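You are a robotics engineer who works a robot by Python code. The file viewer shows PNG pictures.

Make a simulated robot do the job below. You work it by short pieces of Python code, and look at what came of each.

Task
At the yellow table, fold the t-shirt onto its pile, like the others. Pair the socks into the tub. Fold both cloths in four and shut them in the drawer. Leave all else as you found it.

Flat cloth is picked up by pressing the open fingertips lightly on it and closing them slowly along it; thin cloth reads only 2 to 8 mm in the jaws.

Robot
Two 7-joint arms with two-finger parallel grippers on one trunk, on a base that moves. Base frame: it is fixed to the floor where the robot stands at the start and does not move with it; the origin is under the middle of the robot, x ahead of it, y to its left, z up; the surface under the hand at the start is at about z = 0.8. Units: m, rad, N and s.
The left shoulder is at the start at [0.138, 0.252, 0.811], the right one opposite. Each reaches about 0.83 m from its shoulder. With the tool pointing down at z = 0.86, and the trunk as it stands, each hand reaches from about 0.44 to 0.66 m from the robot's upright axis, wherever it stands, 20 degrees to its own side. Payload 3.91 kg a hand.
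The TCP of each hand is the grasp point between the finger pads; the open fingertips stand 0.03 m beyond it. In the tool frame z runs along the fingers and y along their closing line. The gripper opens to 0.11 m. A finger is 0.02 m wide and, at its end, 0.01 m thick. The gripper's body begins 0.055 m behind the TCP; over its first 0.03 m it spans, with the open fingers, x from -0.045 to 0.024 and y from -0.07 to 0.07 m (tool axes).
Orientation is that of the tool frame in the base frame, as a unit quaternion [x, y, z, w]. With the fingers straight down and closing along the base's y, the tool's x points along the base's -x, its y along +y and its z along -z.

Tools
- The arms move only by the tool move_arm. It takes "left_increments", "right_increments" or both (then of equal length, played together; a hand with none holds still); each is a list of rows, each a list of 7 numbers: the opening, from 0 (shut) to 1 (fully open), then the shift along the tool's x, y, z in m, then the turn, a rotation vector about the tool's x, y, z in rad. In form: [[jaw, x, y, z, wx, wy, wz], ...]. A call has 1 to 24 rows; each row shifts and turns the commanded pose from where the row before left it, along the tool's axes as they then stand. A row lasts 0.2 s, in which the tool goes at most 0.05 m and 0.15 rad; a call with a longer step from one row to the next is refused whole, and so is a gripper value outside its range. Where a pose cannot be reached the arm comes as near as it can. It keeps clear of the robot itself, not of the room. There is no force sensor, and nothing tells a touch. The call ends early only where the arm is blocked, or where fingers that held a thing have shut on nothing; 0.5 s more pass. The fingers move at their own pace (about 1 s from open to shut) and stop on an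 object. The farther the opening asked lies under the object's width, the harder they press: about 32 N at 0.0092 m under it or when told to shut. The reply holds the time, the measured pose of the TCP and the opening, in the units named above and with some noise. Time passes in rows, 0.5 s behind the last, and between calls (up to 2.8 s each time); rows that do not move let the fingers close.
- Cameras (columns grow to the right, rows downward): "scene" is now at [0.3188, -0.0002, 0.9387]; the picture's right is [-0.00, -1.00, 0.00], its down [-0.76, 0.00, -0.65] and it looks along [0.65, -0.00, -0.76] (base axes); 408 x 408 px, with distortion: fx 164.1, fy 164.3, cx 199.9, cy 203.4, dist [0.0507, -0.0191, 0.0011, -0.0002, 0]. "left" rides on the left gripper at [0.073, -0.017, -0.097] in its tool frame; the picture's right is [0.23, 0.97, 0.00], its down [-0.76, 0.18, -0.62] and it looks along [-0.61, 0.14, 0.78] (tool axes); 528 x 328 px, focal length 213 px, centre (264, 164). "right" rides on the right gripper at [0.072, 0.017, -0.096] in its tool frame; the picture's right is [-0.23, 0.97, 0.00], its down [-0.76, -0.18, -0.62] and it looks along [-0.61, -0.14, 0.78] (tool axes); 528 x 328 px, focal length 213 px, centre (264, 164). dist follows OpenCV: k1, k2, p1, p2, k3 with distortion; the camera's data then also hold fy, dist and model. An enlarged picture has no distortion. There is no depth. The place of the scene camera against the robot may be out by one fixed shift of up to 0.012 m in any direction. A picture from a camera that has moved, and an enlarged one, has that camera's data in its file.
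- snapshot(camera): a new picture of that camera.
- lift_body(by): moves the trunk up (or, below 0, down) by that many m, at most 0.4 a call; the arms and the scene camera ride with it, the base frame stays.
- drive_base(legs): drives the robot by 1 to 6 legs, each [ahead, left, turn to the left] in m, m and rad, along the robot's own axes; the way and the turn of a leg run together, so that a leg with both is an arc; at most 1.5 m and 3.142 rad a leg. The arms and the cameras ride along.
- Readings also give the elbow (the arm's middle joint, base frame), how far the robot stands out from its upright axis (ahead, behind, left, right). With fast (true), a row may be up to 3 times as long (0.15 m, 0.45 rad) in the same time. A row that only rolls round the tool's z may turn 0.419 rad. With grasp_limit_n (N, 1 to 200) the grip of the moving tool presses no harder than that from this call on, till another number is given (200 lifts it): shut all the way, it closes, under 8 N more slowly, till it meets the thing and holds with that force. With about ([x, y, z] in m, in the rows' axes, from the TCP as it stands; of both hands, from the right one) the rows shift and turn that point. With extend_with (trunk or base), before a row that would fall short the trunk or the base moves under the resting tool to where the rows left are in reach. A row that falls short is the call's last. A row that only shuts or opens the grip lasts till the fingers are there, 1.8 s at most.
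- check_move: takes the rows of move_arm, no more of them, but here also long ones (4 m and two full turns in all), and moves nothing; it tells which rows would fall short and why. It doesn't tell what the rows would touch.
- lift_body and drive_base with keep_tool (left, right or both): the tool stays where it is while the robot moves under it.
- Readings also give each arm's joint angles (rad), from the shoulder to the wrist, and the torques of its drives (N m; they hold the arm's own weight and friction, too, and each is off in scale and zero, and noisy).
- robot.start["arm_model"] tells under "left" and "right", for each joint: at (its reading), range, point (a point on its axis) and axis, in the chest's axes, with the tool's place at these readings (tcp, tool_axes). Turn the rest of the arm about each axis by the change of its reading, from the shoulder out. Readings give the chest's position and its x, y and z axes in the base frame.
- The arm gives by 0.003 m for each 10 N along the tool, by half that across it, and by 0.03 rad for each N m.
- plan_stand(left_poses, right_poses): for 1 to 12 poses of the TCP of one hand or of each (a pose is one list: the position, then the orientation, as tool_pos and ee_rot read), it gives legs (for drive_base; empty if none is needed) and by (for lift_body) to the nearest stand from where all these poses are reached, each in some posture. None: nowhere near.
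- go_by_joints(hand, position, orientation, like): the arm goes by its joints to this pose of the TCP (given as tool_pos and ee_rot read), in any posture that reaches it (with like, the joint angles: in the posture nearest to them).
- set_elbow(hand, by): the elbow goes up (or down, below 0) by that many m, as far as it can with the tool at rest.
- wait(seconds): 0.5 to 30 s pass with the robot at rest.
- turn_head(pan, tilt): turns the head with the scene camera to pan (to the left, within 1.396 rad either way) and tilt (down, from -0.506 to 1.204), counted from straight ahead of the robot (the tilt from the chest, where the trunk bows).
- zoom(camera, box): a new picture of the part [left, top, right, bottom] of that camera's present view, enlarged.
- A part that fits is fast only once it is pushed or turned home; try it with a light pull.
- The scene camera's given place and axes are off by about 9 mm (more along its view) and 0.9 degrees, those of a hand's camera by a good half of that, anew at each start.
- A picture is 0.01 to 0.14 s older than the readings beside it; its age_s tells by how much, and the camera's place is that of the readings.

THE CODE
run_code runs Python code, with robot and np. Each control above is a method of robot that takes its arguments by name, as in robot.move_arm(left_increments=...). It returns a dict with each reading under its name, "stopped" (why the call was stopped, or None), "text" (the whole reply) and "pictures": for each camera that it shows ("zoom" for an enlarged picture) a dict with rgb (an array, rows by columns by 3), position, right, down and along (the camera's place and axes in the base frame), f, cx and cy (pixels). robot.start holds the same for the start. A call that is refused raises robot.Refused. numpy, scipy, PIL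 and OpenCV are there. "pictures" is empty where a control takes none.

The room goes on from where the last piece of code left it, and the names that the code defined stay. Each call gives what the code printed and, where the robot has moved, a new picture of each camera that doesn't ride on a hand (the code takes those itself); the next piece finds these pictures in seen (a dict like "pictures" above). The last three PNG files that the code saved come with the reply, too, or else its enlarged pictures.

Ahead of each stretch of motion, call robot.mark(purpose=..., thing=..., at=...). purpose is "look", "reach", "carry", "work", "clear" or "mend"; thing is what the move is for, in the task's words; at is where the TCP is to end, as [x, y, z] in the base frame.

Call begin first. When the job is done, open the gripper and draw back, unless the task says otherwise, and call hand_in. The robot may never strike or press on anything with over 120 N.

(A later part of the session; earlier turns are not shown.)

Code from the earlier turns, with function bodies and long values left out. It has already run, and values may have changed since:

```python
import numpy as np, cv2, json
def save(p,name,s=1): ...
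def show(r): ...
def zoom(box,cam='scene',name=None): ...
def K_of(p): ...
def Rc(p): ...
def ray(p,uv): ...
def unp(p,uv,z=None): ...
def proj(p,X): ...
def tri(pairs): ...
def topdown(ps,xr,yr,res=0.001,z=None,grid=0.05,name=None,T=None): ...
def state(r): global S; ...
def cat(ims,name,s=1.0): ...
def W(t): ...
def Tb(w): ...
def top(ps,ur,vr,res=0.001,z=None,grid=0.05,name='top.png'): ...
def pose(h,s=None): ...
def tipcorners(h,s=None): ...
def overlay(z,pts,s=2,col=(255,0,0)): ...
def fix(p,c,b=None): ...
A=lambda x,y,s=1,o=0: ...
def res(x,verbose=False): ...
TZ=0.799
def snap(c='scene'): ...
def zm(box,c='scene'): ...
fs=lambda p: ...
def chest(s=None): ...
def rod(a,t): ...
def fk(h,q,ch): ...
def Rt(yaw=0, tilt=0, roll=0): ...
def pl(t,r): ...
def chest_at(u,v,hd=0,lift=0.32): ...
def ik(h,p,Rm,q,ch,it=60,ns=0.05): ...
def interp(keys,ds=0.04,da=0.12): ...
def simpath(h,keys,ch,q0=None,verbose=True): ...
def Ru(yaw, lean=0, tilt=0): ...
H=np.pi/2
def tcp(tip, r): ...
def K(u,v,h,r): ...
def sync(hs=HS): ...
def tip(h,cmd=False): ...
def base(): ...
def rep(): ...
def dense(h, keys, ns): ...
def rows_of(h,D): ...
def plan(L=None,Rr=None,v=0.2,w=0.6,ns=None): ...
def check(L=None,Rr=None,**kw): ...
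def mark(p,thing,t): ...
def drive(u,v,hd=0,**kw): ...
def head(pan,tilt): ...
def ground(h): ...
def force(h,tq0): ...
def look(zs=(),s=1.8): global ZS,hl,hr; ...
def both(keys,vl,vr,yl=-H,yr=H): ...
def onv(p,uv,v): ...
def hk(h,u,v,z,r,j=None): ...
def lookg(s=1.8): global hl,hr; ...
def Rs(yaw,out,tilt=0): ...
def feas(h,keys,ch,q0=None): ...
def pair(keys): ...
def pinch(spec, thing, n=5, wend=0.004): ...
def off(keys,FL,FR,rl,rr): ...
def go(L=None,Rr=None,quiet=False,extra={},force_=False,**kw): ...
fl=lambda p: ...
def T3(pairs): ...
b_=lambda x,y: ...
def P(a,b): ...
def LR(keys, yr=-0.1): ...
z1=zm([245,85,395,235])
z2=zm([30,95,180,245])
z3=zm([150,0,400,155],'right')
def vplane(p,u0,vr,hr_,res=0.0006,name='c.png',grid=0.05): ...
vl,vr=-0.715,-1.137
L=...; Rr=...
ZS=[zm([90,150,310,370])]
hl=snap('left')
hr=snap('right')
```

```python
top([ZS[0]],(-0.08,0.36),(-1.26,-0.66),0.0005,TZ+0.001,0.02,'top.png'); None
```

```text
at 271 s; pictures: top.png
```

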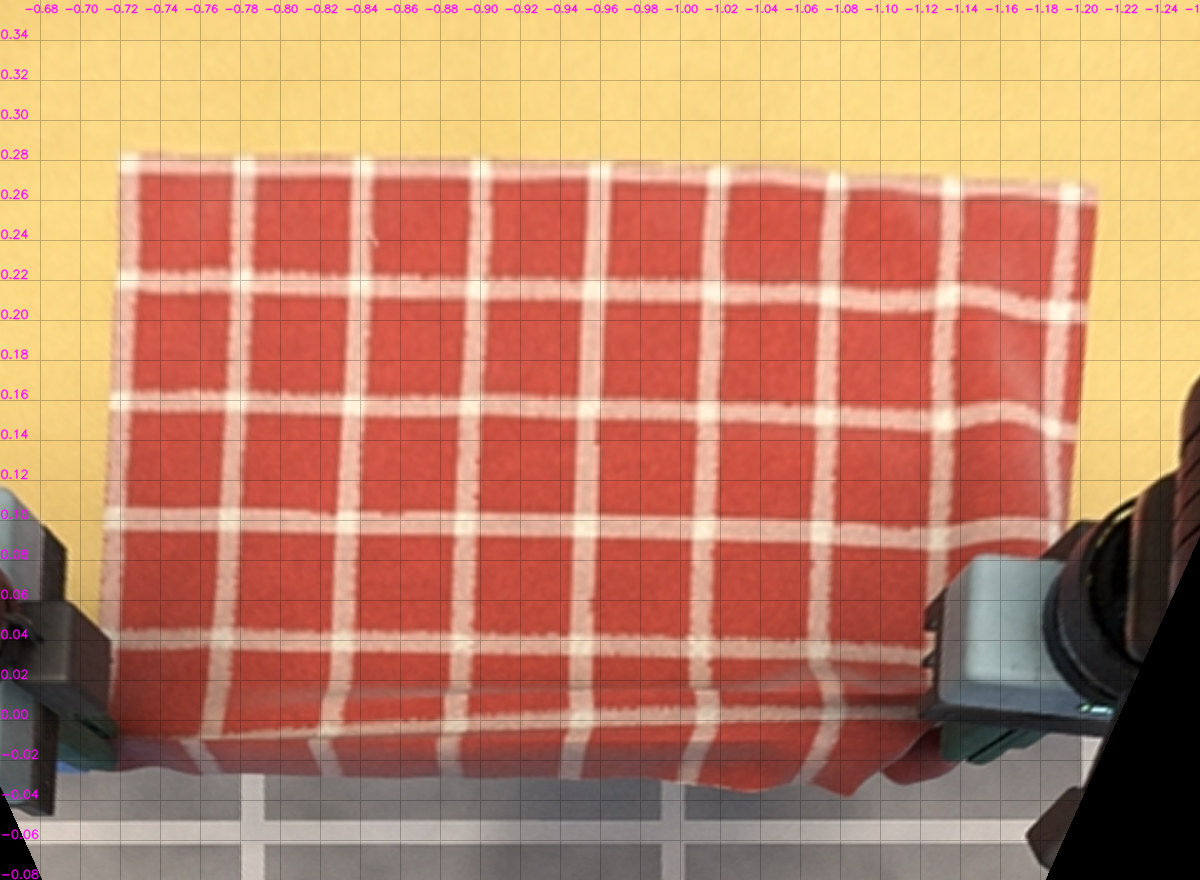

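```python
a=T3([(z1,np.array([283,410])/2.3),(z3,np.array([1100,392])/2.5)])
m=T3([(z1,np.array([345,290])/2.3),(z3,np.array([1140,590])/2.5)])
b=T3([(z1,np.array([352,238])/2.3),(z3,np.array([1085,692])/2.5)])
print(np.linalg.norm(a-b),np.linalg.norm(a-m)+np.linalg.norm(m-b))
za=zm([130,270,290,340]); zb=zm([290,30,528,180],'right'); cat([za],'a.png',2.5); cat([zb],'b.png',2.3); print(za['rgb'].shape,zb['rgb'].shape)
```

```text
[ 0.1229 -1.067   0.3661] [array([-0.2, -1.9]), array([-1.4, -3. ])]
[ 0.1264 -1.0714  0.3948] [array([ 0.2, -2.8]), array([-1.7, -4. ])]
[ 0.1427 -1.0777  0.3994] [array([ 0.1, -1.2]), array([-0.6, -1.6])]
0.040147744874322676 0.04728569980584003
(408, 408, 3) (328, 528, 3)
at 271 s; pictures: a.png, b.png
```

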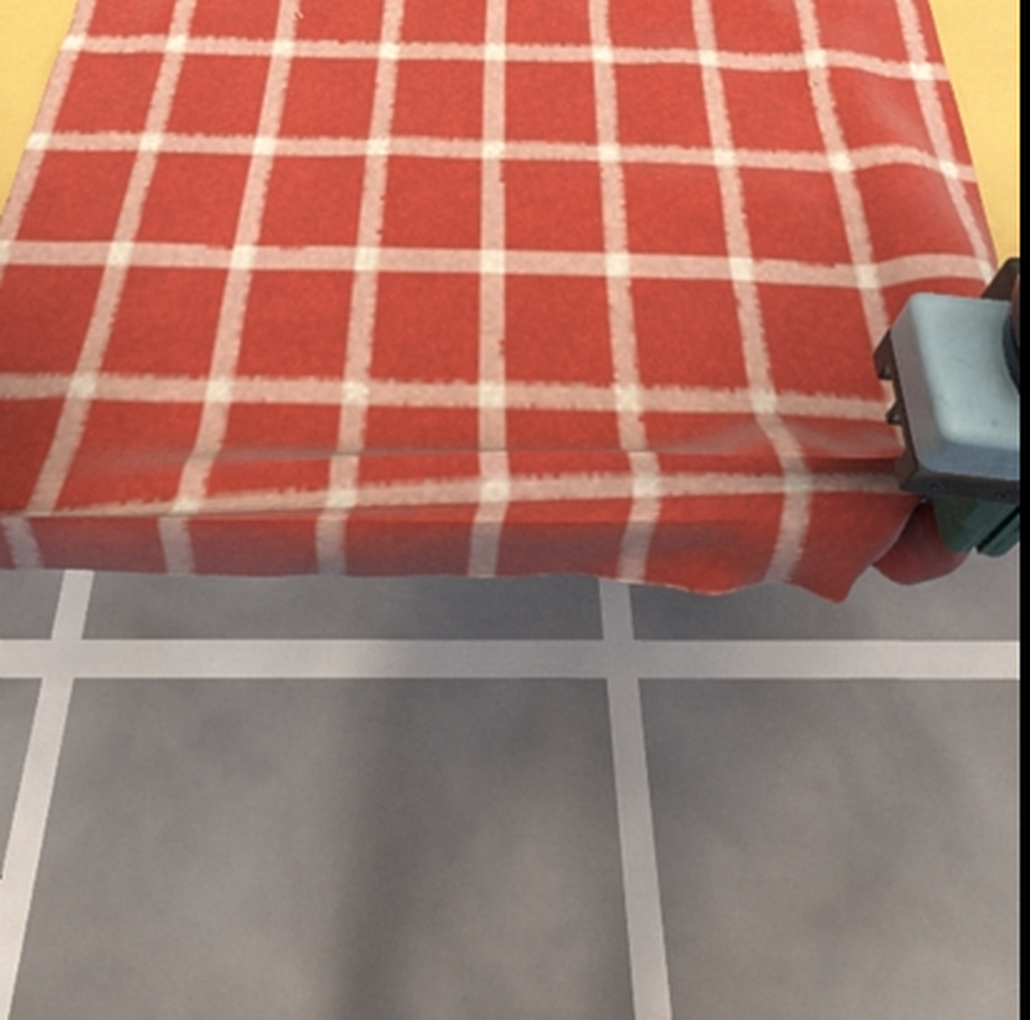

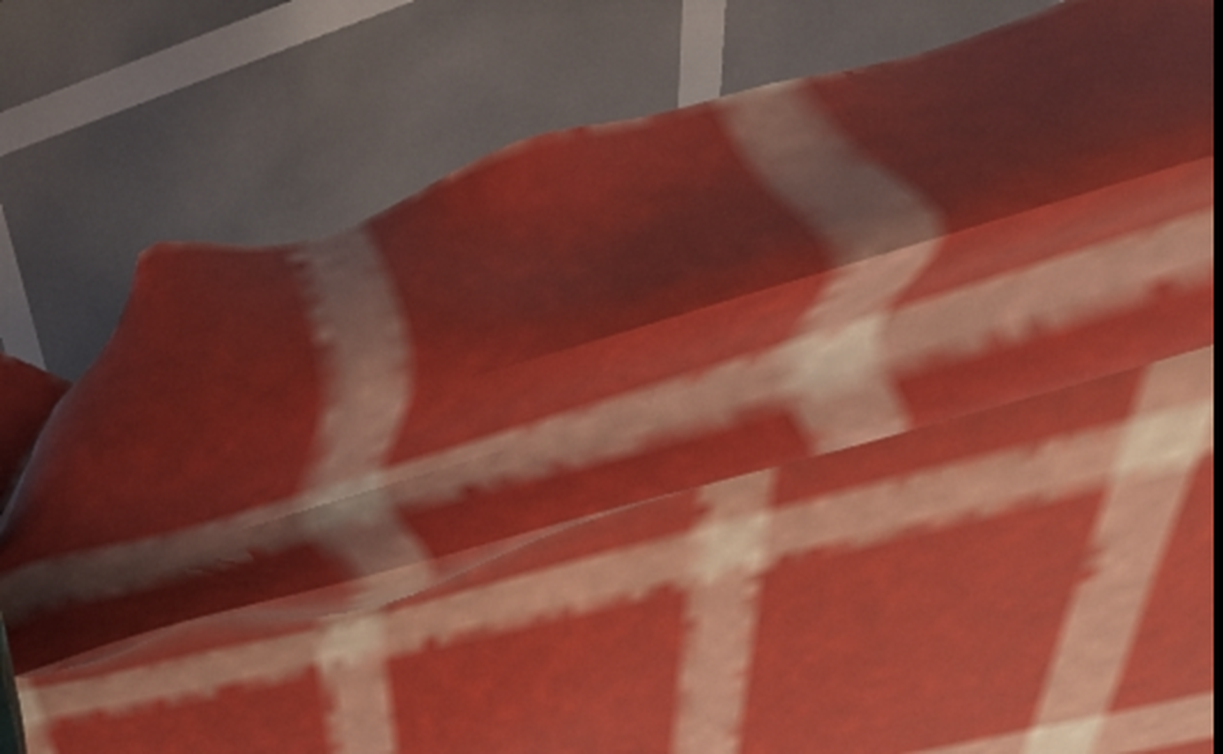

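```python
mark('clear','red cloth',(-0.015,vl,0.05))
L=[hk('left',-0.015,vl,0.014,Ru(-H,-0.1),0.03),hk('left',-0.012,vl,0.05,Ru(-H,-0.1),0.04)]
Rr=[hk('right',-0.015,vr,0.014,Ru(-0.1,-0.1),0.03),hk('right',-0.012,vr,0.05,Ru(-0.1,-0.1),0.04)]
go(L,Rr,ns=[2,2],quiet=True)
mark('reach','middle line of the red cloth',(0.11,-0.729,0.06))
L=[hk('left',0.05,-0.72,0.075,Ru(-H,-0.05),0.048),hk('left',0.111,-0.728,0.06,Ru(-H-0.03),0.048)]
Rr=[hk('right',0.04,-1.16,0.075,Ru(0.7,-0.05),0.048),hk('right',0.097,-1.18,0.06,Ru(H-0.03),0.048)]
go(L,Rr,w=0.72)
ZS=[zm([90,150,310,370])]
top([ZS[0]],(-0.08,0.36),(-1.26,-0.66),0.0005,TZ+0.001,0.02,'top.png'); lookg()
```

```text
left tip [ 0.1098 -0.7282  0.0656] err mm [-1.2 -0.2 -0.6] rot [-0.002 -0.001 -0.003] w 0.0462 q [1.946, 0.833, -1.646, 2.042, 1.457, -1.473, -0.391] tq [18.98, 0.21, 8.42, 0.17, 0.0, -0.09, 0.11]
right tip [ 0.0976 -1.1787  0.0612] err mm [0.6 1.3 1.2] rot [ 0.     0.003 -0.002] w 0.0483 q [1.944, 0.981, -1.663, 2.103, 1.445, -1.454, -0.403] tq [8.64, -1.94, 10.8, 0.58, -0.26, -0.35, 0.31]
t 276.7 base [-0.3333 -0.9304  0.002 ] chest z 1.1496 stopped None
at 277 s; pictures: scene, top.png, c1.png
```

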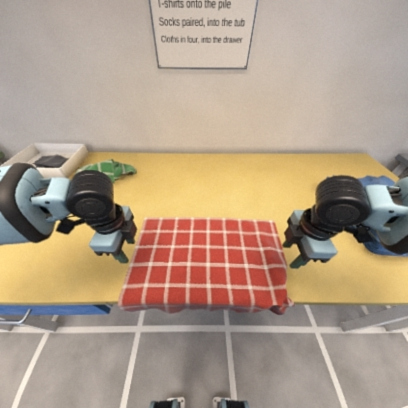

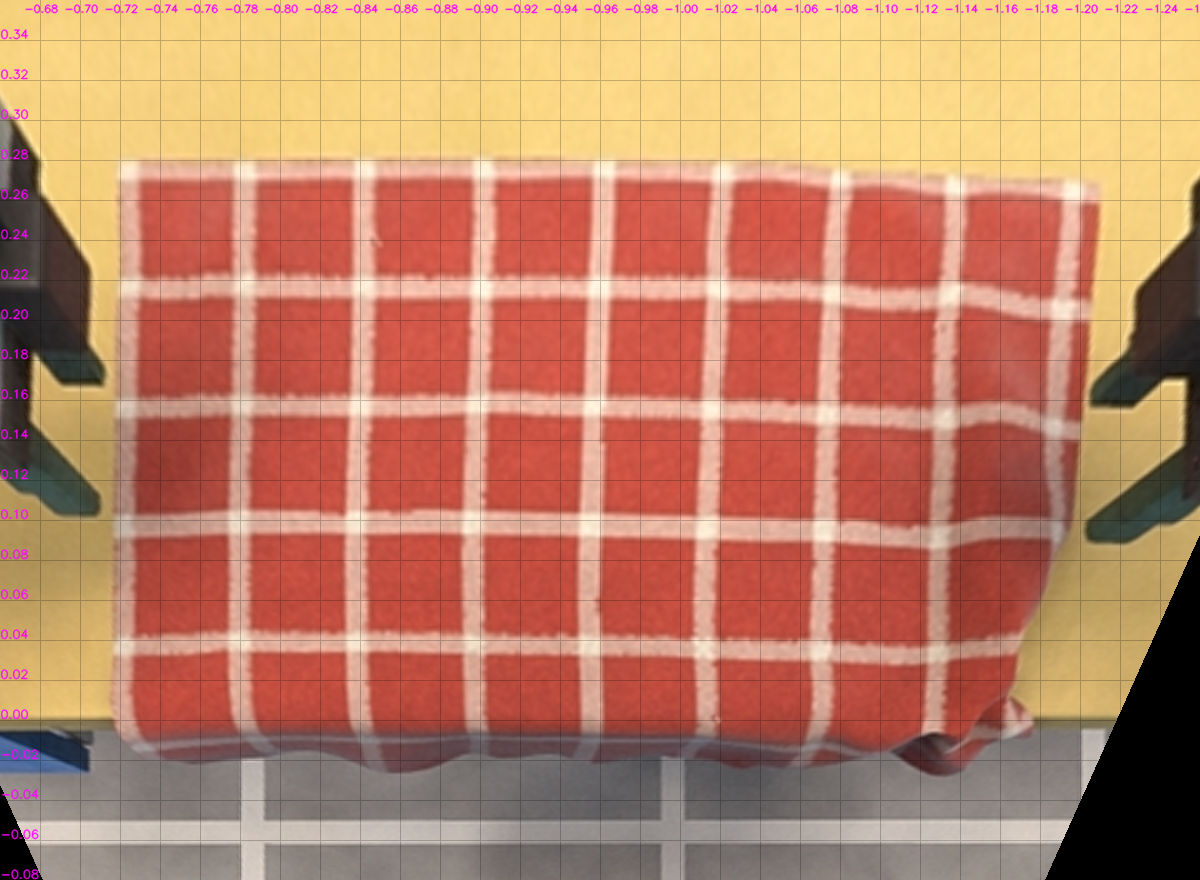

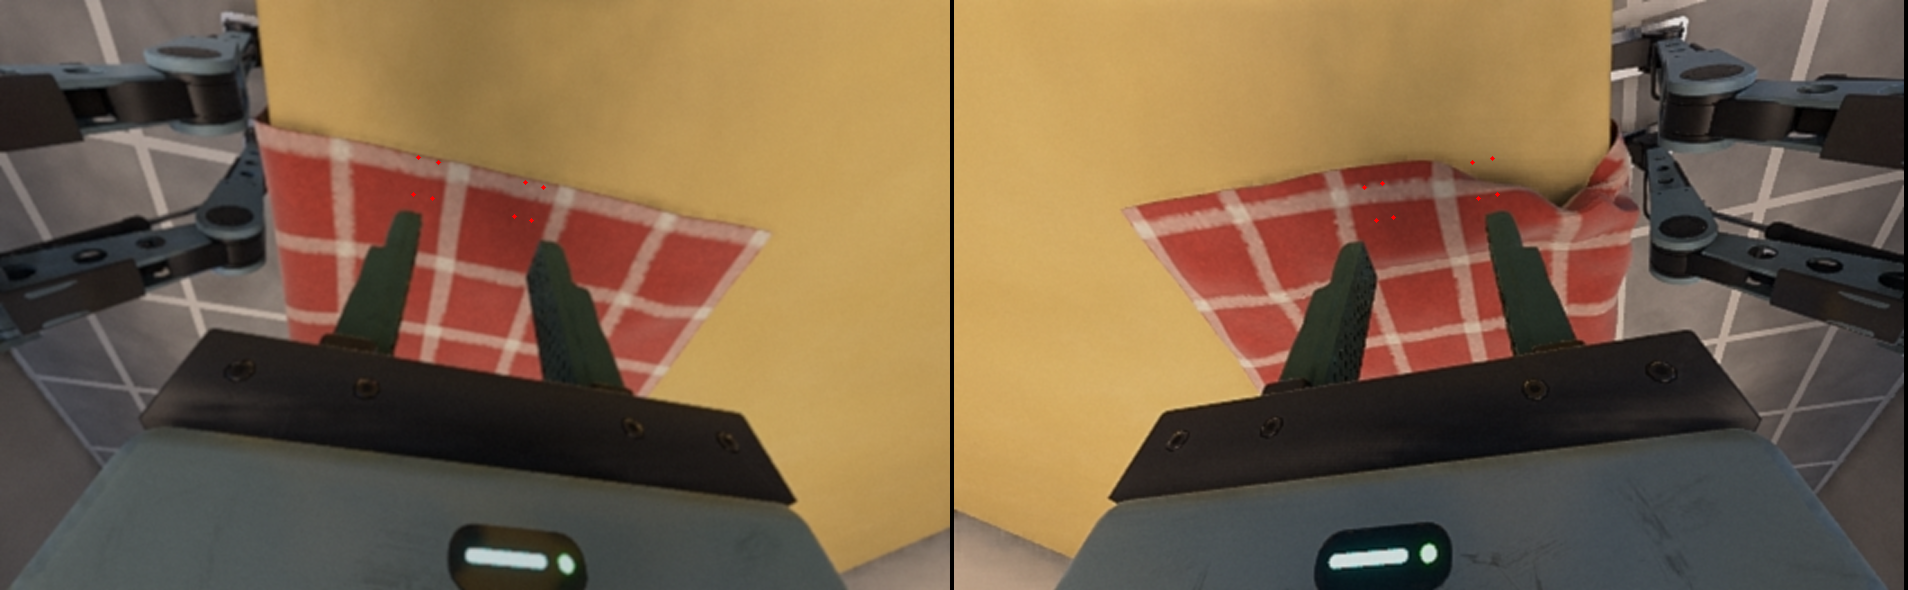

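```python
RL=Ru(-H-0.02); RR=Ru(H-0.04)
go([hk('left',0.108,-0.731,0.02,RL,0.048)],[hk('right',0.097,-1.173,0.03,RR,0.048)],v=0.12,quiet=True)
ok=pinch({'left':(0.108,-0.731,-0.003,RL,0),'right':(0.097,-1.173,-0.003,RR,0)},'middle line of the red cloth')
print(ok,S['left_width'],S['right_width'])
if ok and min(S['left_width'],S['right_width'])>0.001:
    L=[hk('left',0.105,-0.731,0.05,Ru(-H-0.02)),hk('left',0.085,-0.73,0.14,Ru(-H,0.1)),hk('left',0.06,-0.729,0.22,Ru(-H,0.2))]
    Rr=[hk('right',0.096,-1.173,0.05,Ru(H-0.03)),hk('right',0.082,-1.174,0.14,Ru(H,0.1)),hk('right',0.06,-1.175,0.22,Ru(H,0.2))]
    mark('work','fold the red cloth in half',L[-1]); go(L,Rr,v=[0.12,0.18,0.18])
ZS=[zm([70,130,330,390])]; cat(ZS,'c2.png',2.4)
hl=snap('left'); hr=snap('right'); cat([hl,hr],'c1.png',1.8)
```

```text
press {'left': np.float64(0.0022), 'right': np.float64(0.0029)}
left tip [ 0.1068 -0.732   0.0054] err mm [-1.3 -0.8  2.2] rot [-0.006 -0.005  0.001] w 0.0027 q [1.855, 0.806, -1.717, 2.004, 1.335, -1.368, -0.365] tq [15.18, 1.04, 6.12, -0.37, -0.06, -0.1, 0.01]
right tip [ 0.0969 -1.1711  0.0001] err mm [-0.2  1.9  3.1] rot [-0.002 -0.004  0.004] w 0.0027 q [1.855, 0.932, -1.744, 2.051, 1.321, -1.344, -0.372] tq [7.64, 0.15, 8.73, 0.47, -0.3, -0.48, 0.26]
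t 281.8 base [-0.3333 -0.9305  0.002 ] chest z 1.1484 stopped None
True 0.0027 0.0027
left tip [ 0.0589 -0.7292  0.2257] err mm [-1.   0.  -0.5] rot [-0.006  0.003  0.001] w 0.0027 q [2.25, 0.923, -1.443, 2.34, 1.682, -1.66, -0.152] tq [14.66, -1.44, 7.15, -3.26, -0.15, -0.01, -0.03]
right tip [ 0.0602 -1.1737  0.2207] err mm [0.2 1.4 0.7] rot [-0.002 -0.001 -0.002] w 0.0027 q [2.274, 1.072, -1.485, 2.363, 1.672, -1.646, -0.269] tq [7.2, -5.11, 9.25, -3.95, -0.49, -0.28, 0.19]
t 284.4 base [-0.3333 -0.9304  0.002 ] chest z 1.1502 stopped None
at 285 s; pictures: scene, c2.png, c1.png
```

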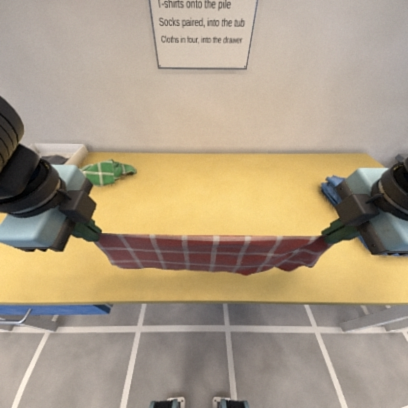

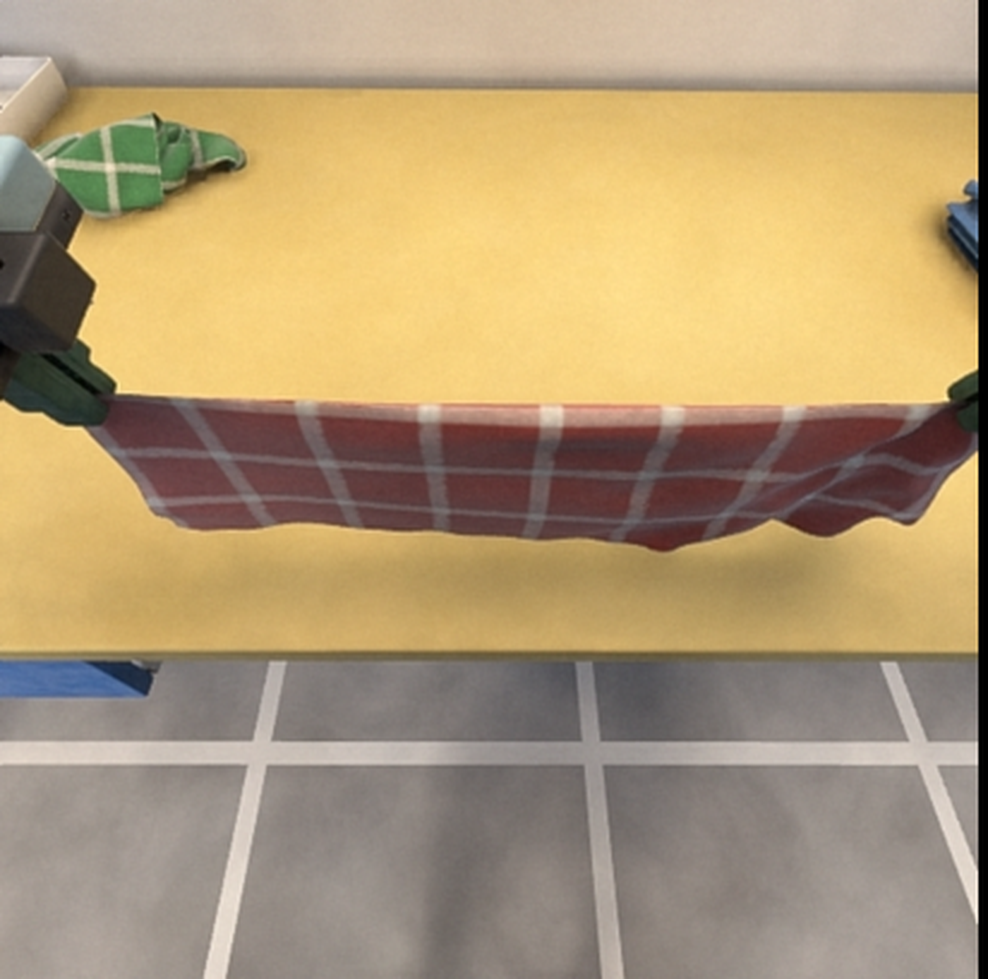

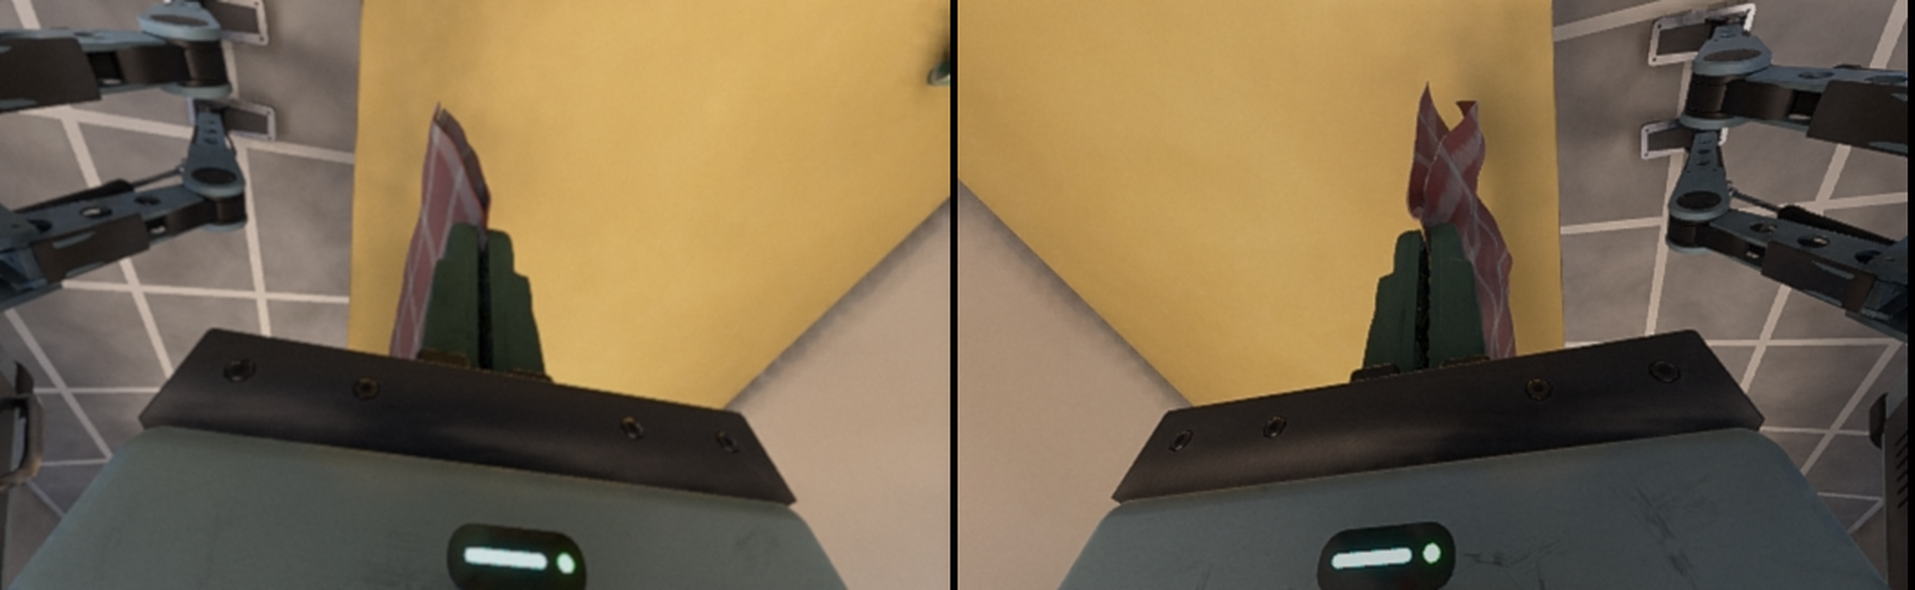

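```python
def LR2(keys,vl,vr):
    return [hk('left',k[0],vl,k[1],Ru(-H,k[2]),*k[3:]) for k in keys],[hk('right',k[0],vr,k[1],Ru(H,k[2]),*k[3:]) for k in keys]
vl,vr=-0.729,-1.176
L,Rr=LR2([(-0.005,0.19,0.0),(-0.018,0.10,-0.15),(0.04,0.05,-0.25),(0.13,0.025,-0.4),(0.205,0.012,-0.45)],vl,vr)
mark('work','lay down the halved red cloth',L[-1])
go(L,Rr,v=[0.18,0.18,0.15,0.15,0.12])
ZS=[zm([90,150,310,370])]
top([ZS[0]],(-0.08,0.36),(-1.26,-0.66),0.0005,TZ+0.001,0.02,'top.png')
hl=snap('left'); hr=snap('right'); cat([hl,hr],'c1.png',1.8)
```

```text
left tip [ 0.2034 -0.7293  0.0182] err mm [-1.7 -0.3 -0. ] rot [ 0.002 -0.002  0.   ] w 0.0027 q [1.855, 0.412, -1.646, 1.051, 1.768, -1.723, -0.93] tq [25.7, 0.87, 6.91, -0.43, 0.13, -0.29, 0.11]
right tip [ 0.205  -1.1751  0.0133] err mm [-0.   0.8  1.3] rot [ 0.001 -0.002 -0.002] w 0.0027 q [1.866, 0.496, -1.686, 1.063, 1.778, -1.707, -1.0] tq [13.08, -2.02, 9.29, -1.08, 0.03, -0.73, 0.24]
t 289.3 base [-0.3334 -0.9305  0.002 ] chest z 1.1484 stopped None
at 289 s; pictures: scene, top.png, c1.png
```

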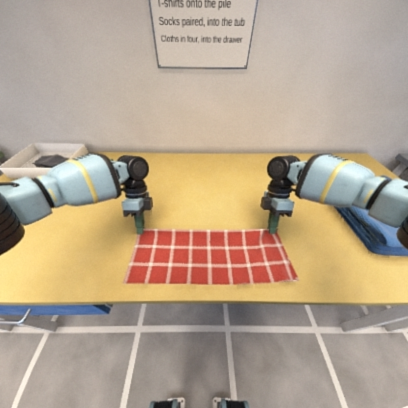

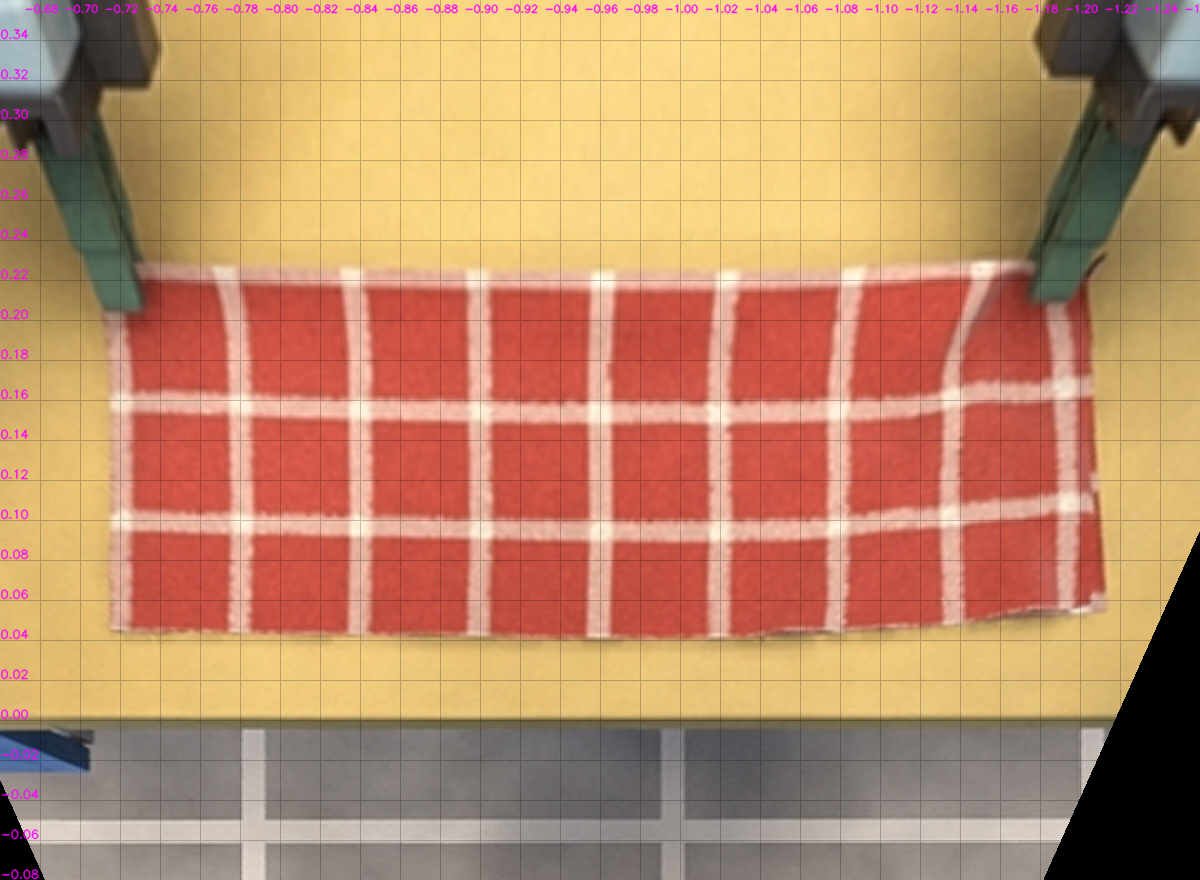

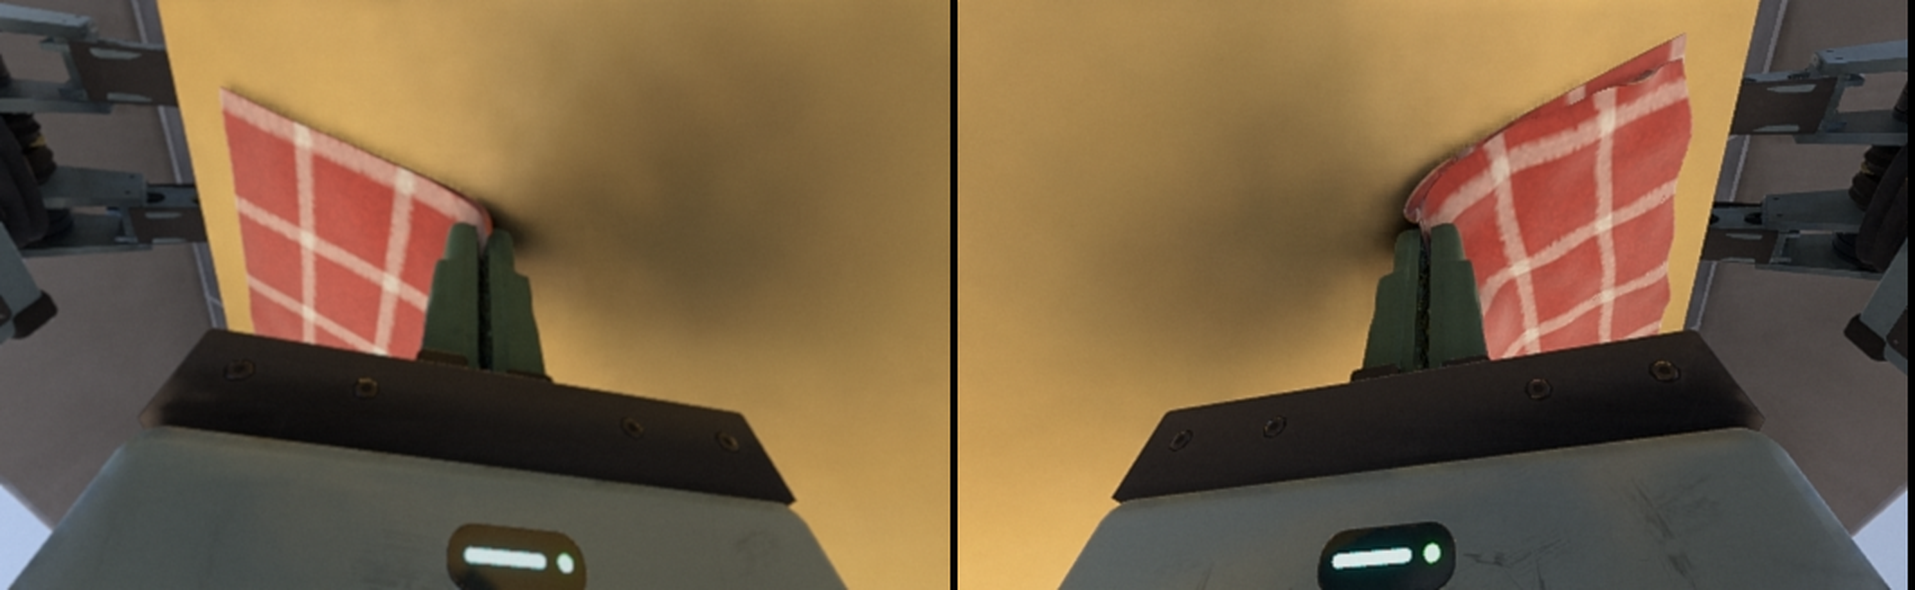

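```python
L,Rr=LR2([(0.205,0.013,-0.45,0.022),(0.228,0.04,-0.42,0.028),(0.20,0.11,-0.15,0.04)],vl,vr)
L.append(hk('left',0.12,-0.68,0.19,Ru(-H+0.5,0.1),0.045)); Rr.append(hk('right',0.12,-1.19,0.19,Ru(H-0.5,0.1),0.045))
mark('clear','red cloth',L[-1])
go(L,Rr,ns=[2,2,None,None])
ZS=[zm([90,150,310,370])]
top([ZS[0]],(-0.08,0.36),(-1.26,-0.66),0.0005,TZ+0.001,0.02,'top.png')
g1=zm([65,135,145,215]); cat([g1],'c2.png',2.4)
```

```text
left tip [ 0.1184 -0.6794  0.1956] err mm [-1.7  0.7 -0.7] rot [-0.002 -0.004 -0.001] w 0.0441 q [2.211, 0.983, -1.553, 2.094, 1.651, -1.62, 0.035] tq [16.51, -1.69, 8.28, -2.28, -0.05, 0.02, -0.02]
right tip [ 0.1198 -1.1885  0.1907] err mm [-0.1  1.4  0.7] rot [ 0.004  0.003 -0.003] w 0.0456 q [2.22, 1.007, -1.58, 2.094, 1.649, -1.604, 0.026] tq [8.58, -3.77, 10.63, -1.68, -0.17, -0.31, 0.27]
t 292.9 base [-0.3334 -0.9305  0.002 ] chest z 1.1499 stopped None
at 293 s; pictures: scene, top.png, c2.png
```

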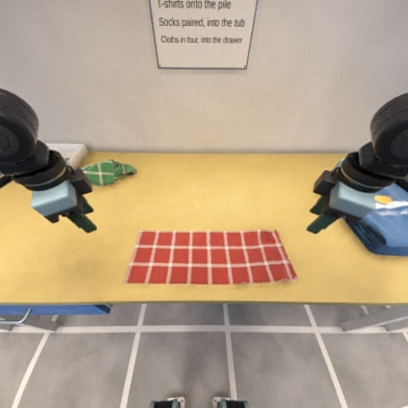

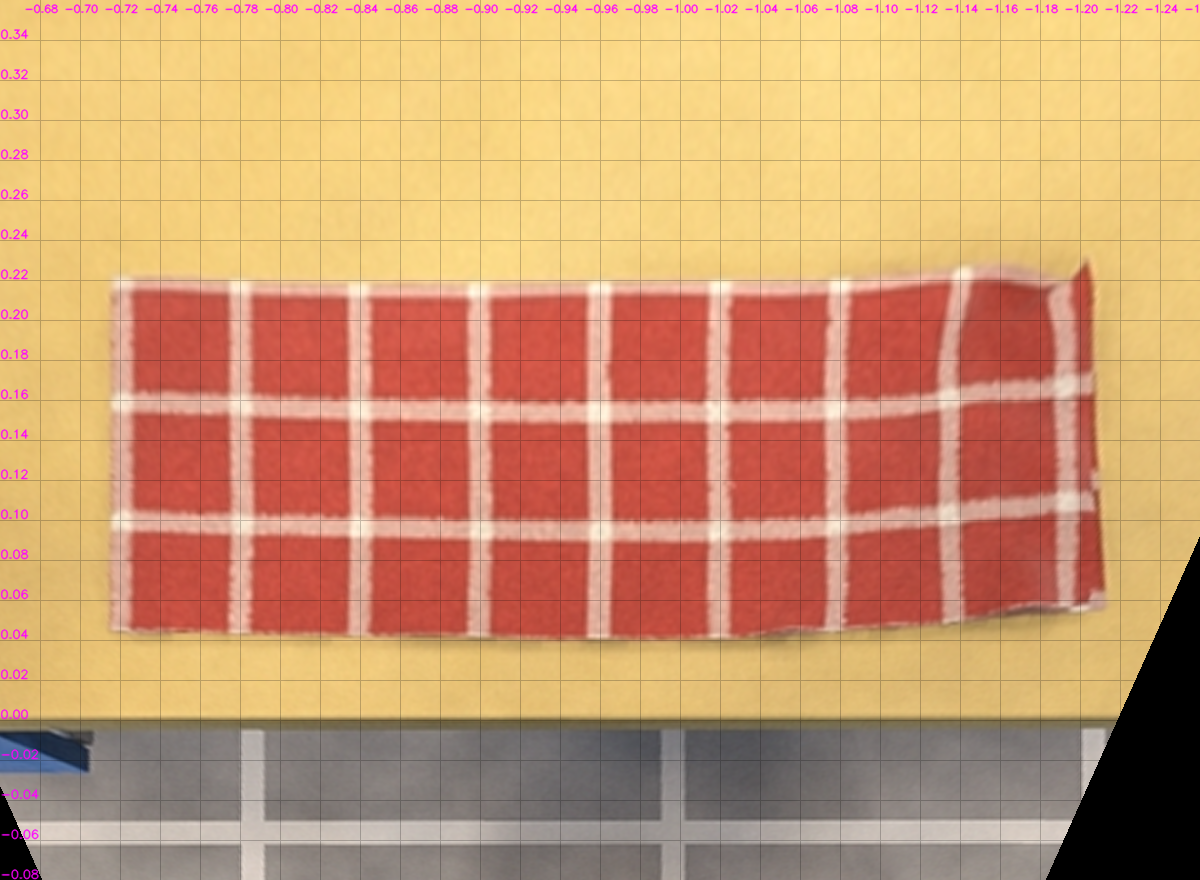

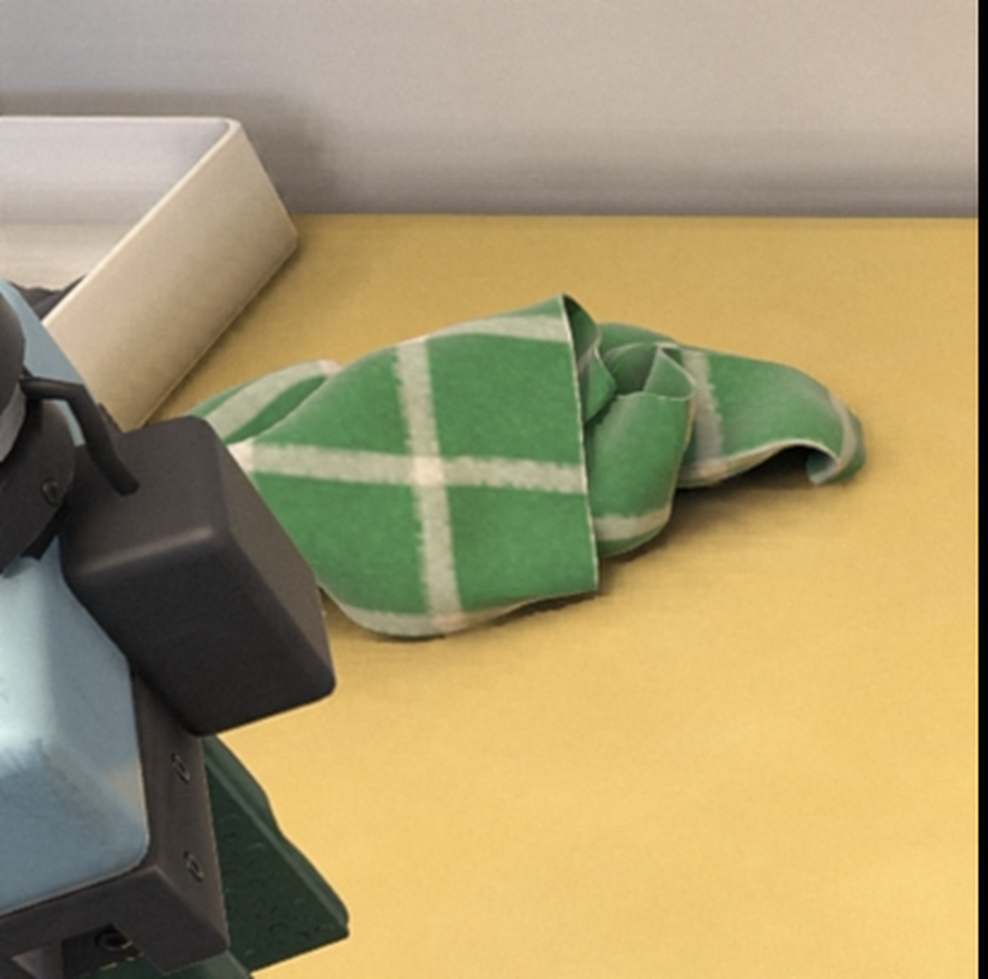

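```python
robot.mark(purpose='reach',thing='green cloth',at=[float(a) for a in W([0.18,-0.17,TZ+0.22])])
drive(-0.29,-0.42,0)
sc=snap('scene')
g2=zm([170,130,260,220]); cat([g2],'c2.png',2.5)
top([g2],(0.38,0.76),(-0.72,-0.26),0.0005,TZ+0.01,0.02,'top.png'); None
```

```text
base [-0.2901 -0.4327 -0.012 ] None
at 298 s; pictures: scene, c2.png, top.png
```

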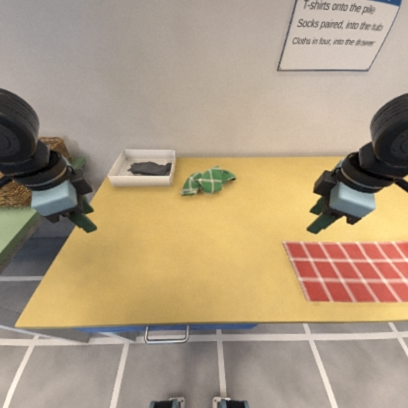

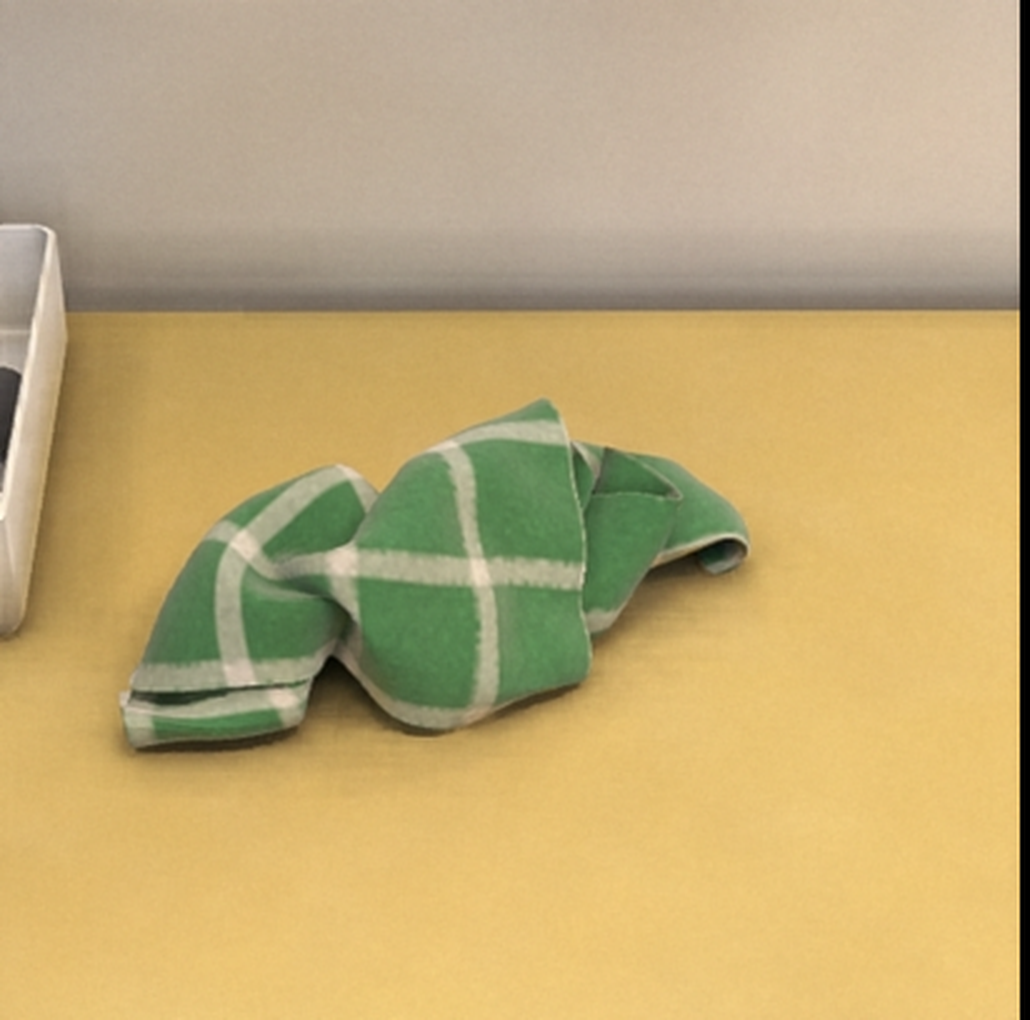

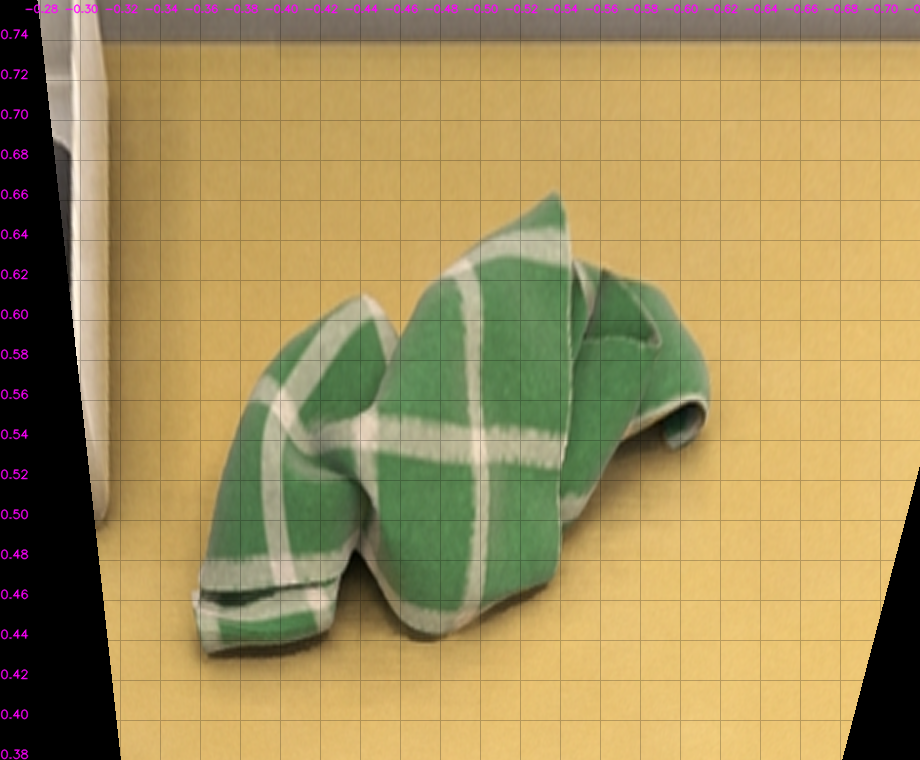

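```python
g3=zm([176,165,214,203]); g4=zm([205,158,243,196]); cat([g3,g4],'a.png',2.3)
import glob,os
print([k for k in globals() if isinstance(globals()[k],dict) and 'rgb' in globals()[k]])
```

```text
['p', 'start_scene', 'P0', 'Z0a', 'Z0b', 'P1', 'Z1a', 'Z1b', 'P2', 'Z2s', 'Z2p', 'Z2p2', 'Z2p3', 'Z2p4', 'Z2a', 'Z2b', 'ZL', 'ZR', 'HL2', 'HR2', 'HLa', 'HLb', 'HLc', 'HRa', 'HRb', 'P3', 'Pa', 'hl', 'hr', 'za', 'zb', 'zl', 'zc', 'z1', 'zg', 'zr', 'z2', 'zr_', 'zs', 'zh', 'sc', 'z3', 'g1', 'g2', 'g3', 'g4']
at 298 s; pictures: a.png
```

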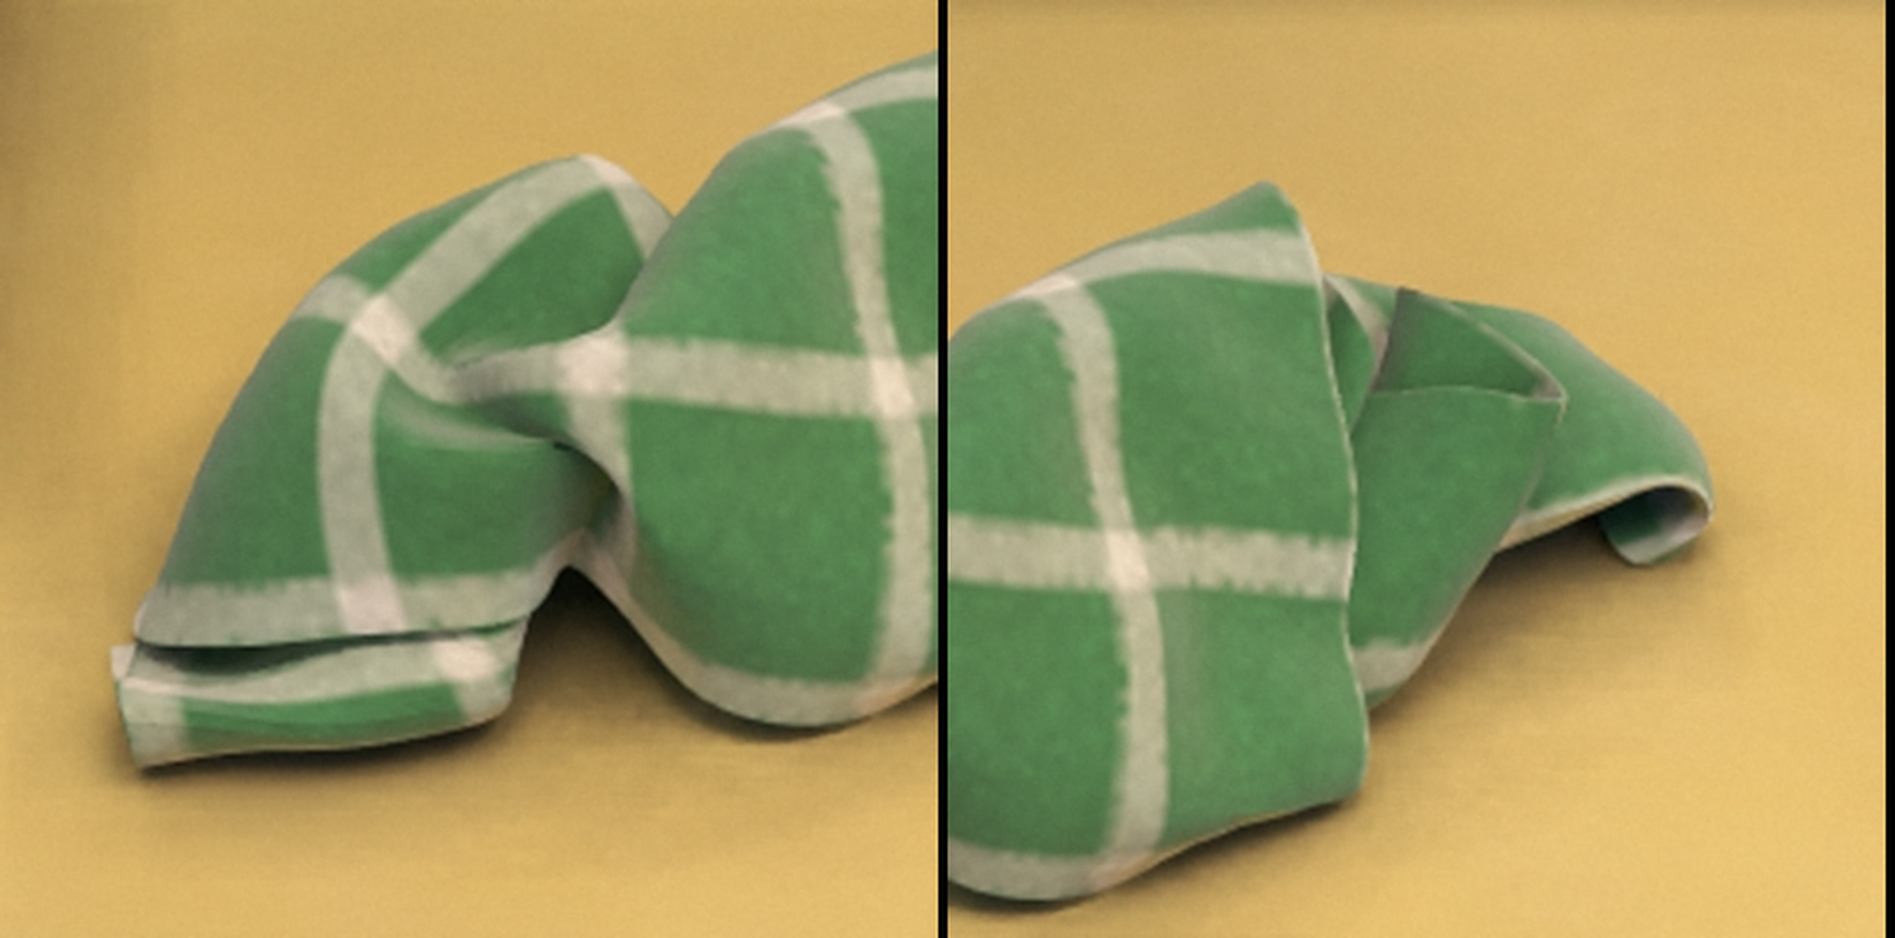

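```python
def G(a,b): return T3([(g1,np.array(a)/2.4),(g4,np.array([b[0]-947.6,b[1]])/2.3)])
for n,a,b in [('cross',(427,470),(1125,560)),('e06',(583,478),(1348,570)),('C2',(597,588),(1358,795)),('bandx',(445,622),(1115,875)),('peak',(565,295),(1268,182)),('x12',(412,342),(1060,285))]:
    print(n,end=' '); G(a,b)
for n,a in [('rollL',(142,768)),('C1',(122,685)),('under',(113,648)),('rollR',(490,718)),('topL',(140,635))]:
    print(n,[ (Tb(unp(g3,np.array(a)/2.3,TZ+z))[:2]).round(4) for z in (0,0.01,0.02)])
```

```text
cross [ 0.4831 -0.4932  0.0531] [array([-0. ,  0.2]), array([-0. , -0.4])]
e06 [ 0.5026 -0.5358  0.0353] [array([-0. ,  0.4]), array([ 0. , -0.8])]
C2 [ 0.4775 -0.5383  0.0034] [array([-0.1,  0.2]), array([-0. , -0.5])]
bandx [ 0.4533 -0.4924  0.0067] [array([-0.1,  0.5]), array([ 0., -1.])]
peak [ 0.562  -0.523   0.0768] [array([-0.1, -0.2]), array([-0.1,  0.6])]
x12 [ 0.5239 -0.4827  0.0807] [array([-0.1, -0.5]), array([-0.1,  1.2])]
rollL [array([ 0.4436, -0.3619]), array([ 0.4332, -0.3632]), array([ 0.4229, -0.3646])]
C1 [array([ 0.465, -0.357]), array([ 0.4542, -0.3584]), array([ 0.4435, -0.3599])]
under [array([ 0.4749, -0.3547]), array([ 0.4639, -0.3562]), array([ 0.4529, -0.3577])]
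rollR [array([ 0.456 , -0.4231]), array([ 0.4454, -0.4232]), array([ 0.4348, -0.4233])]
topL [array([ 0.4784, -0.3594]), array([ 0.4673, -0.3608]), array([ 0.4563, -0.3622])]
at 298 s; pictures: none, as the robot has not moved
```

```python
for t in (0.2,0.3,0.4,0.5):
    L=[hk('left',0.33,-0.29,0.15,Rt(-0.4,t)),hk('left',0.435,-0.369,0.06,Rt(-0.1,t)),hk('left',0.451,-0.369,0.0,Rt(-0.1,t))]
    Rr=[hk('right',0.35,-0.61,0.16,Rt(0.7,t)),hk('right',0.462,-0.536,0.06,Rt(0.45,t)),hk('right',0.481,-0.528,0.0,Rt(0.45,t))]
    print(t); check(L,Rr)
```

```text
0.2
check 13 rows: left hand would fall short: row 12, 13 (row 12: the arm is stretched; short by 0.027 m and 0.0 rad; the last pose is in reach with the trunk moved by -0.1 m; with extend_with the robot looks for a place from which the rows are in reach)
right hand would fall short: row 10, 11, 12, 13 (row 10: the arm is stretched; short by 0.006 m and 0.0 rad; the last pose is in reach with the trunk moved by -0.25 m; with extend_with the robot looks for a place from which the rows are in reach)
0.3
check 14 rows: left hand would fall short: row 14 (row 14: the arm is stretched; short by 0.01 m and 0.0 rad; the last pose is in reach with the trunk moved by -0.05 m; with extend_with the robot looks for a place from which the rows are in reach)
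right hand would fall short: row 12, 13, 14 (row 12: the arm is stretched; short by 0.003 m and 0.0 rad; the last pose is in reach with the trunk moved by -0.15 m; with extend_with the robot looks for a place from which the rows are in reach)
0.4
check 14 rows: right hand would fall short: row 14 (row 14: the arm is stretched; short by 0.032 m and 0.0 rad; the last pose is in reach with the trunk moved by -0.05 m; with extend_with the robot looks for a place from which the rows are in reach)
0.5
check 14 rows: every row is in reach
at 298 s; pictures: scene
```

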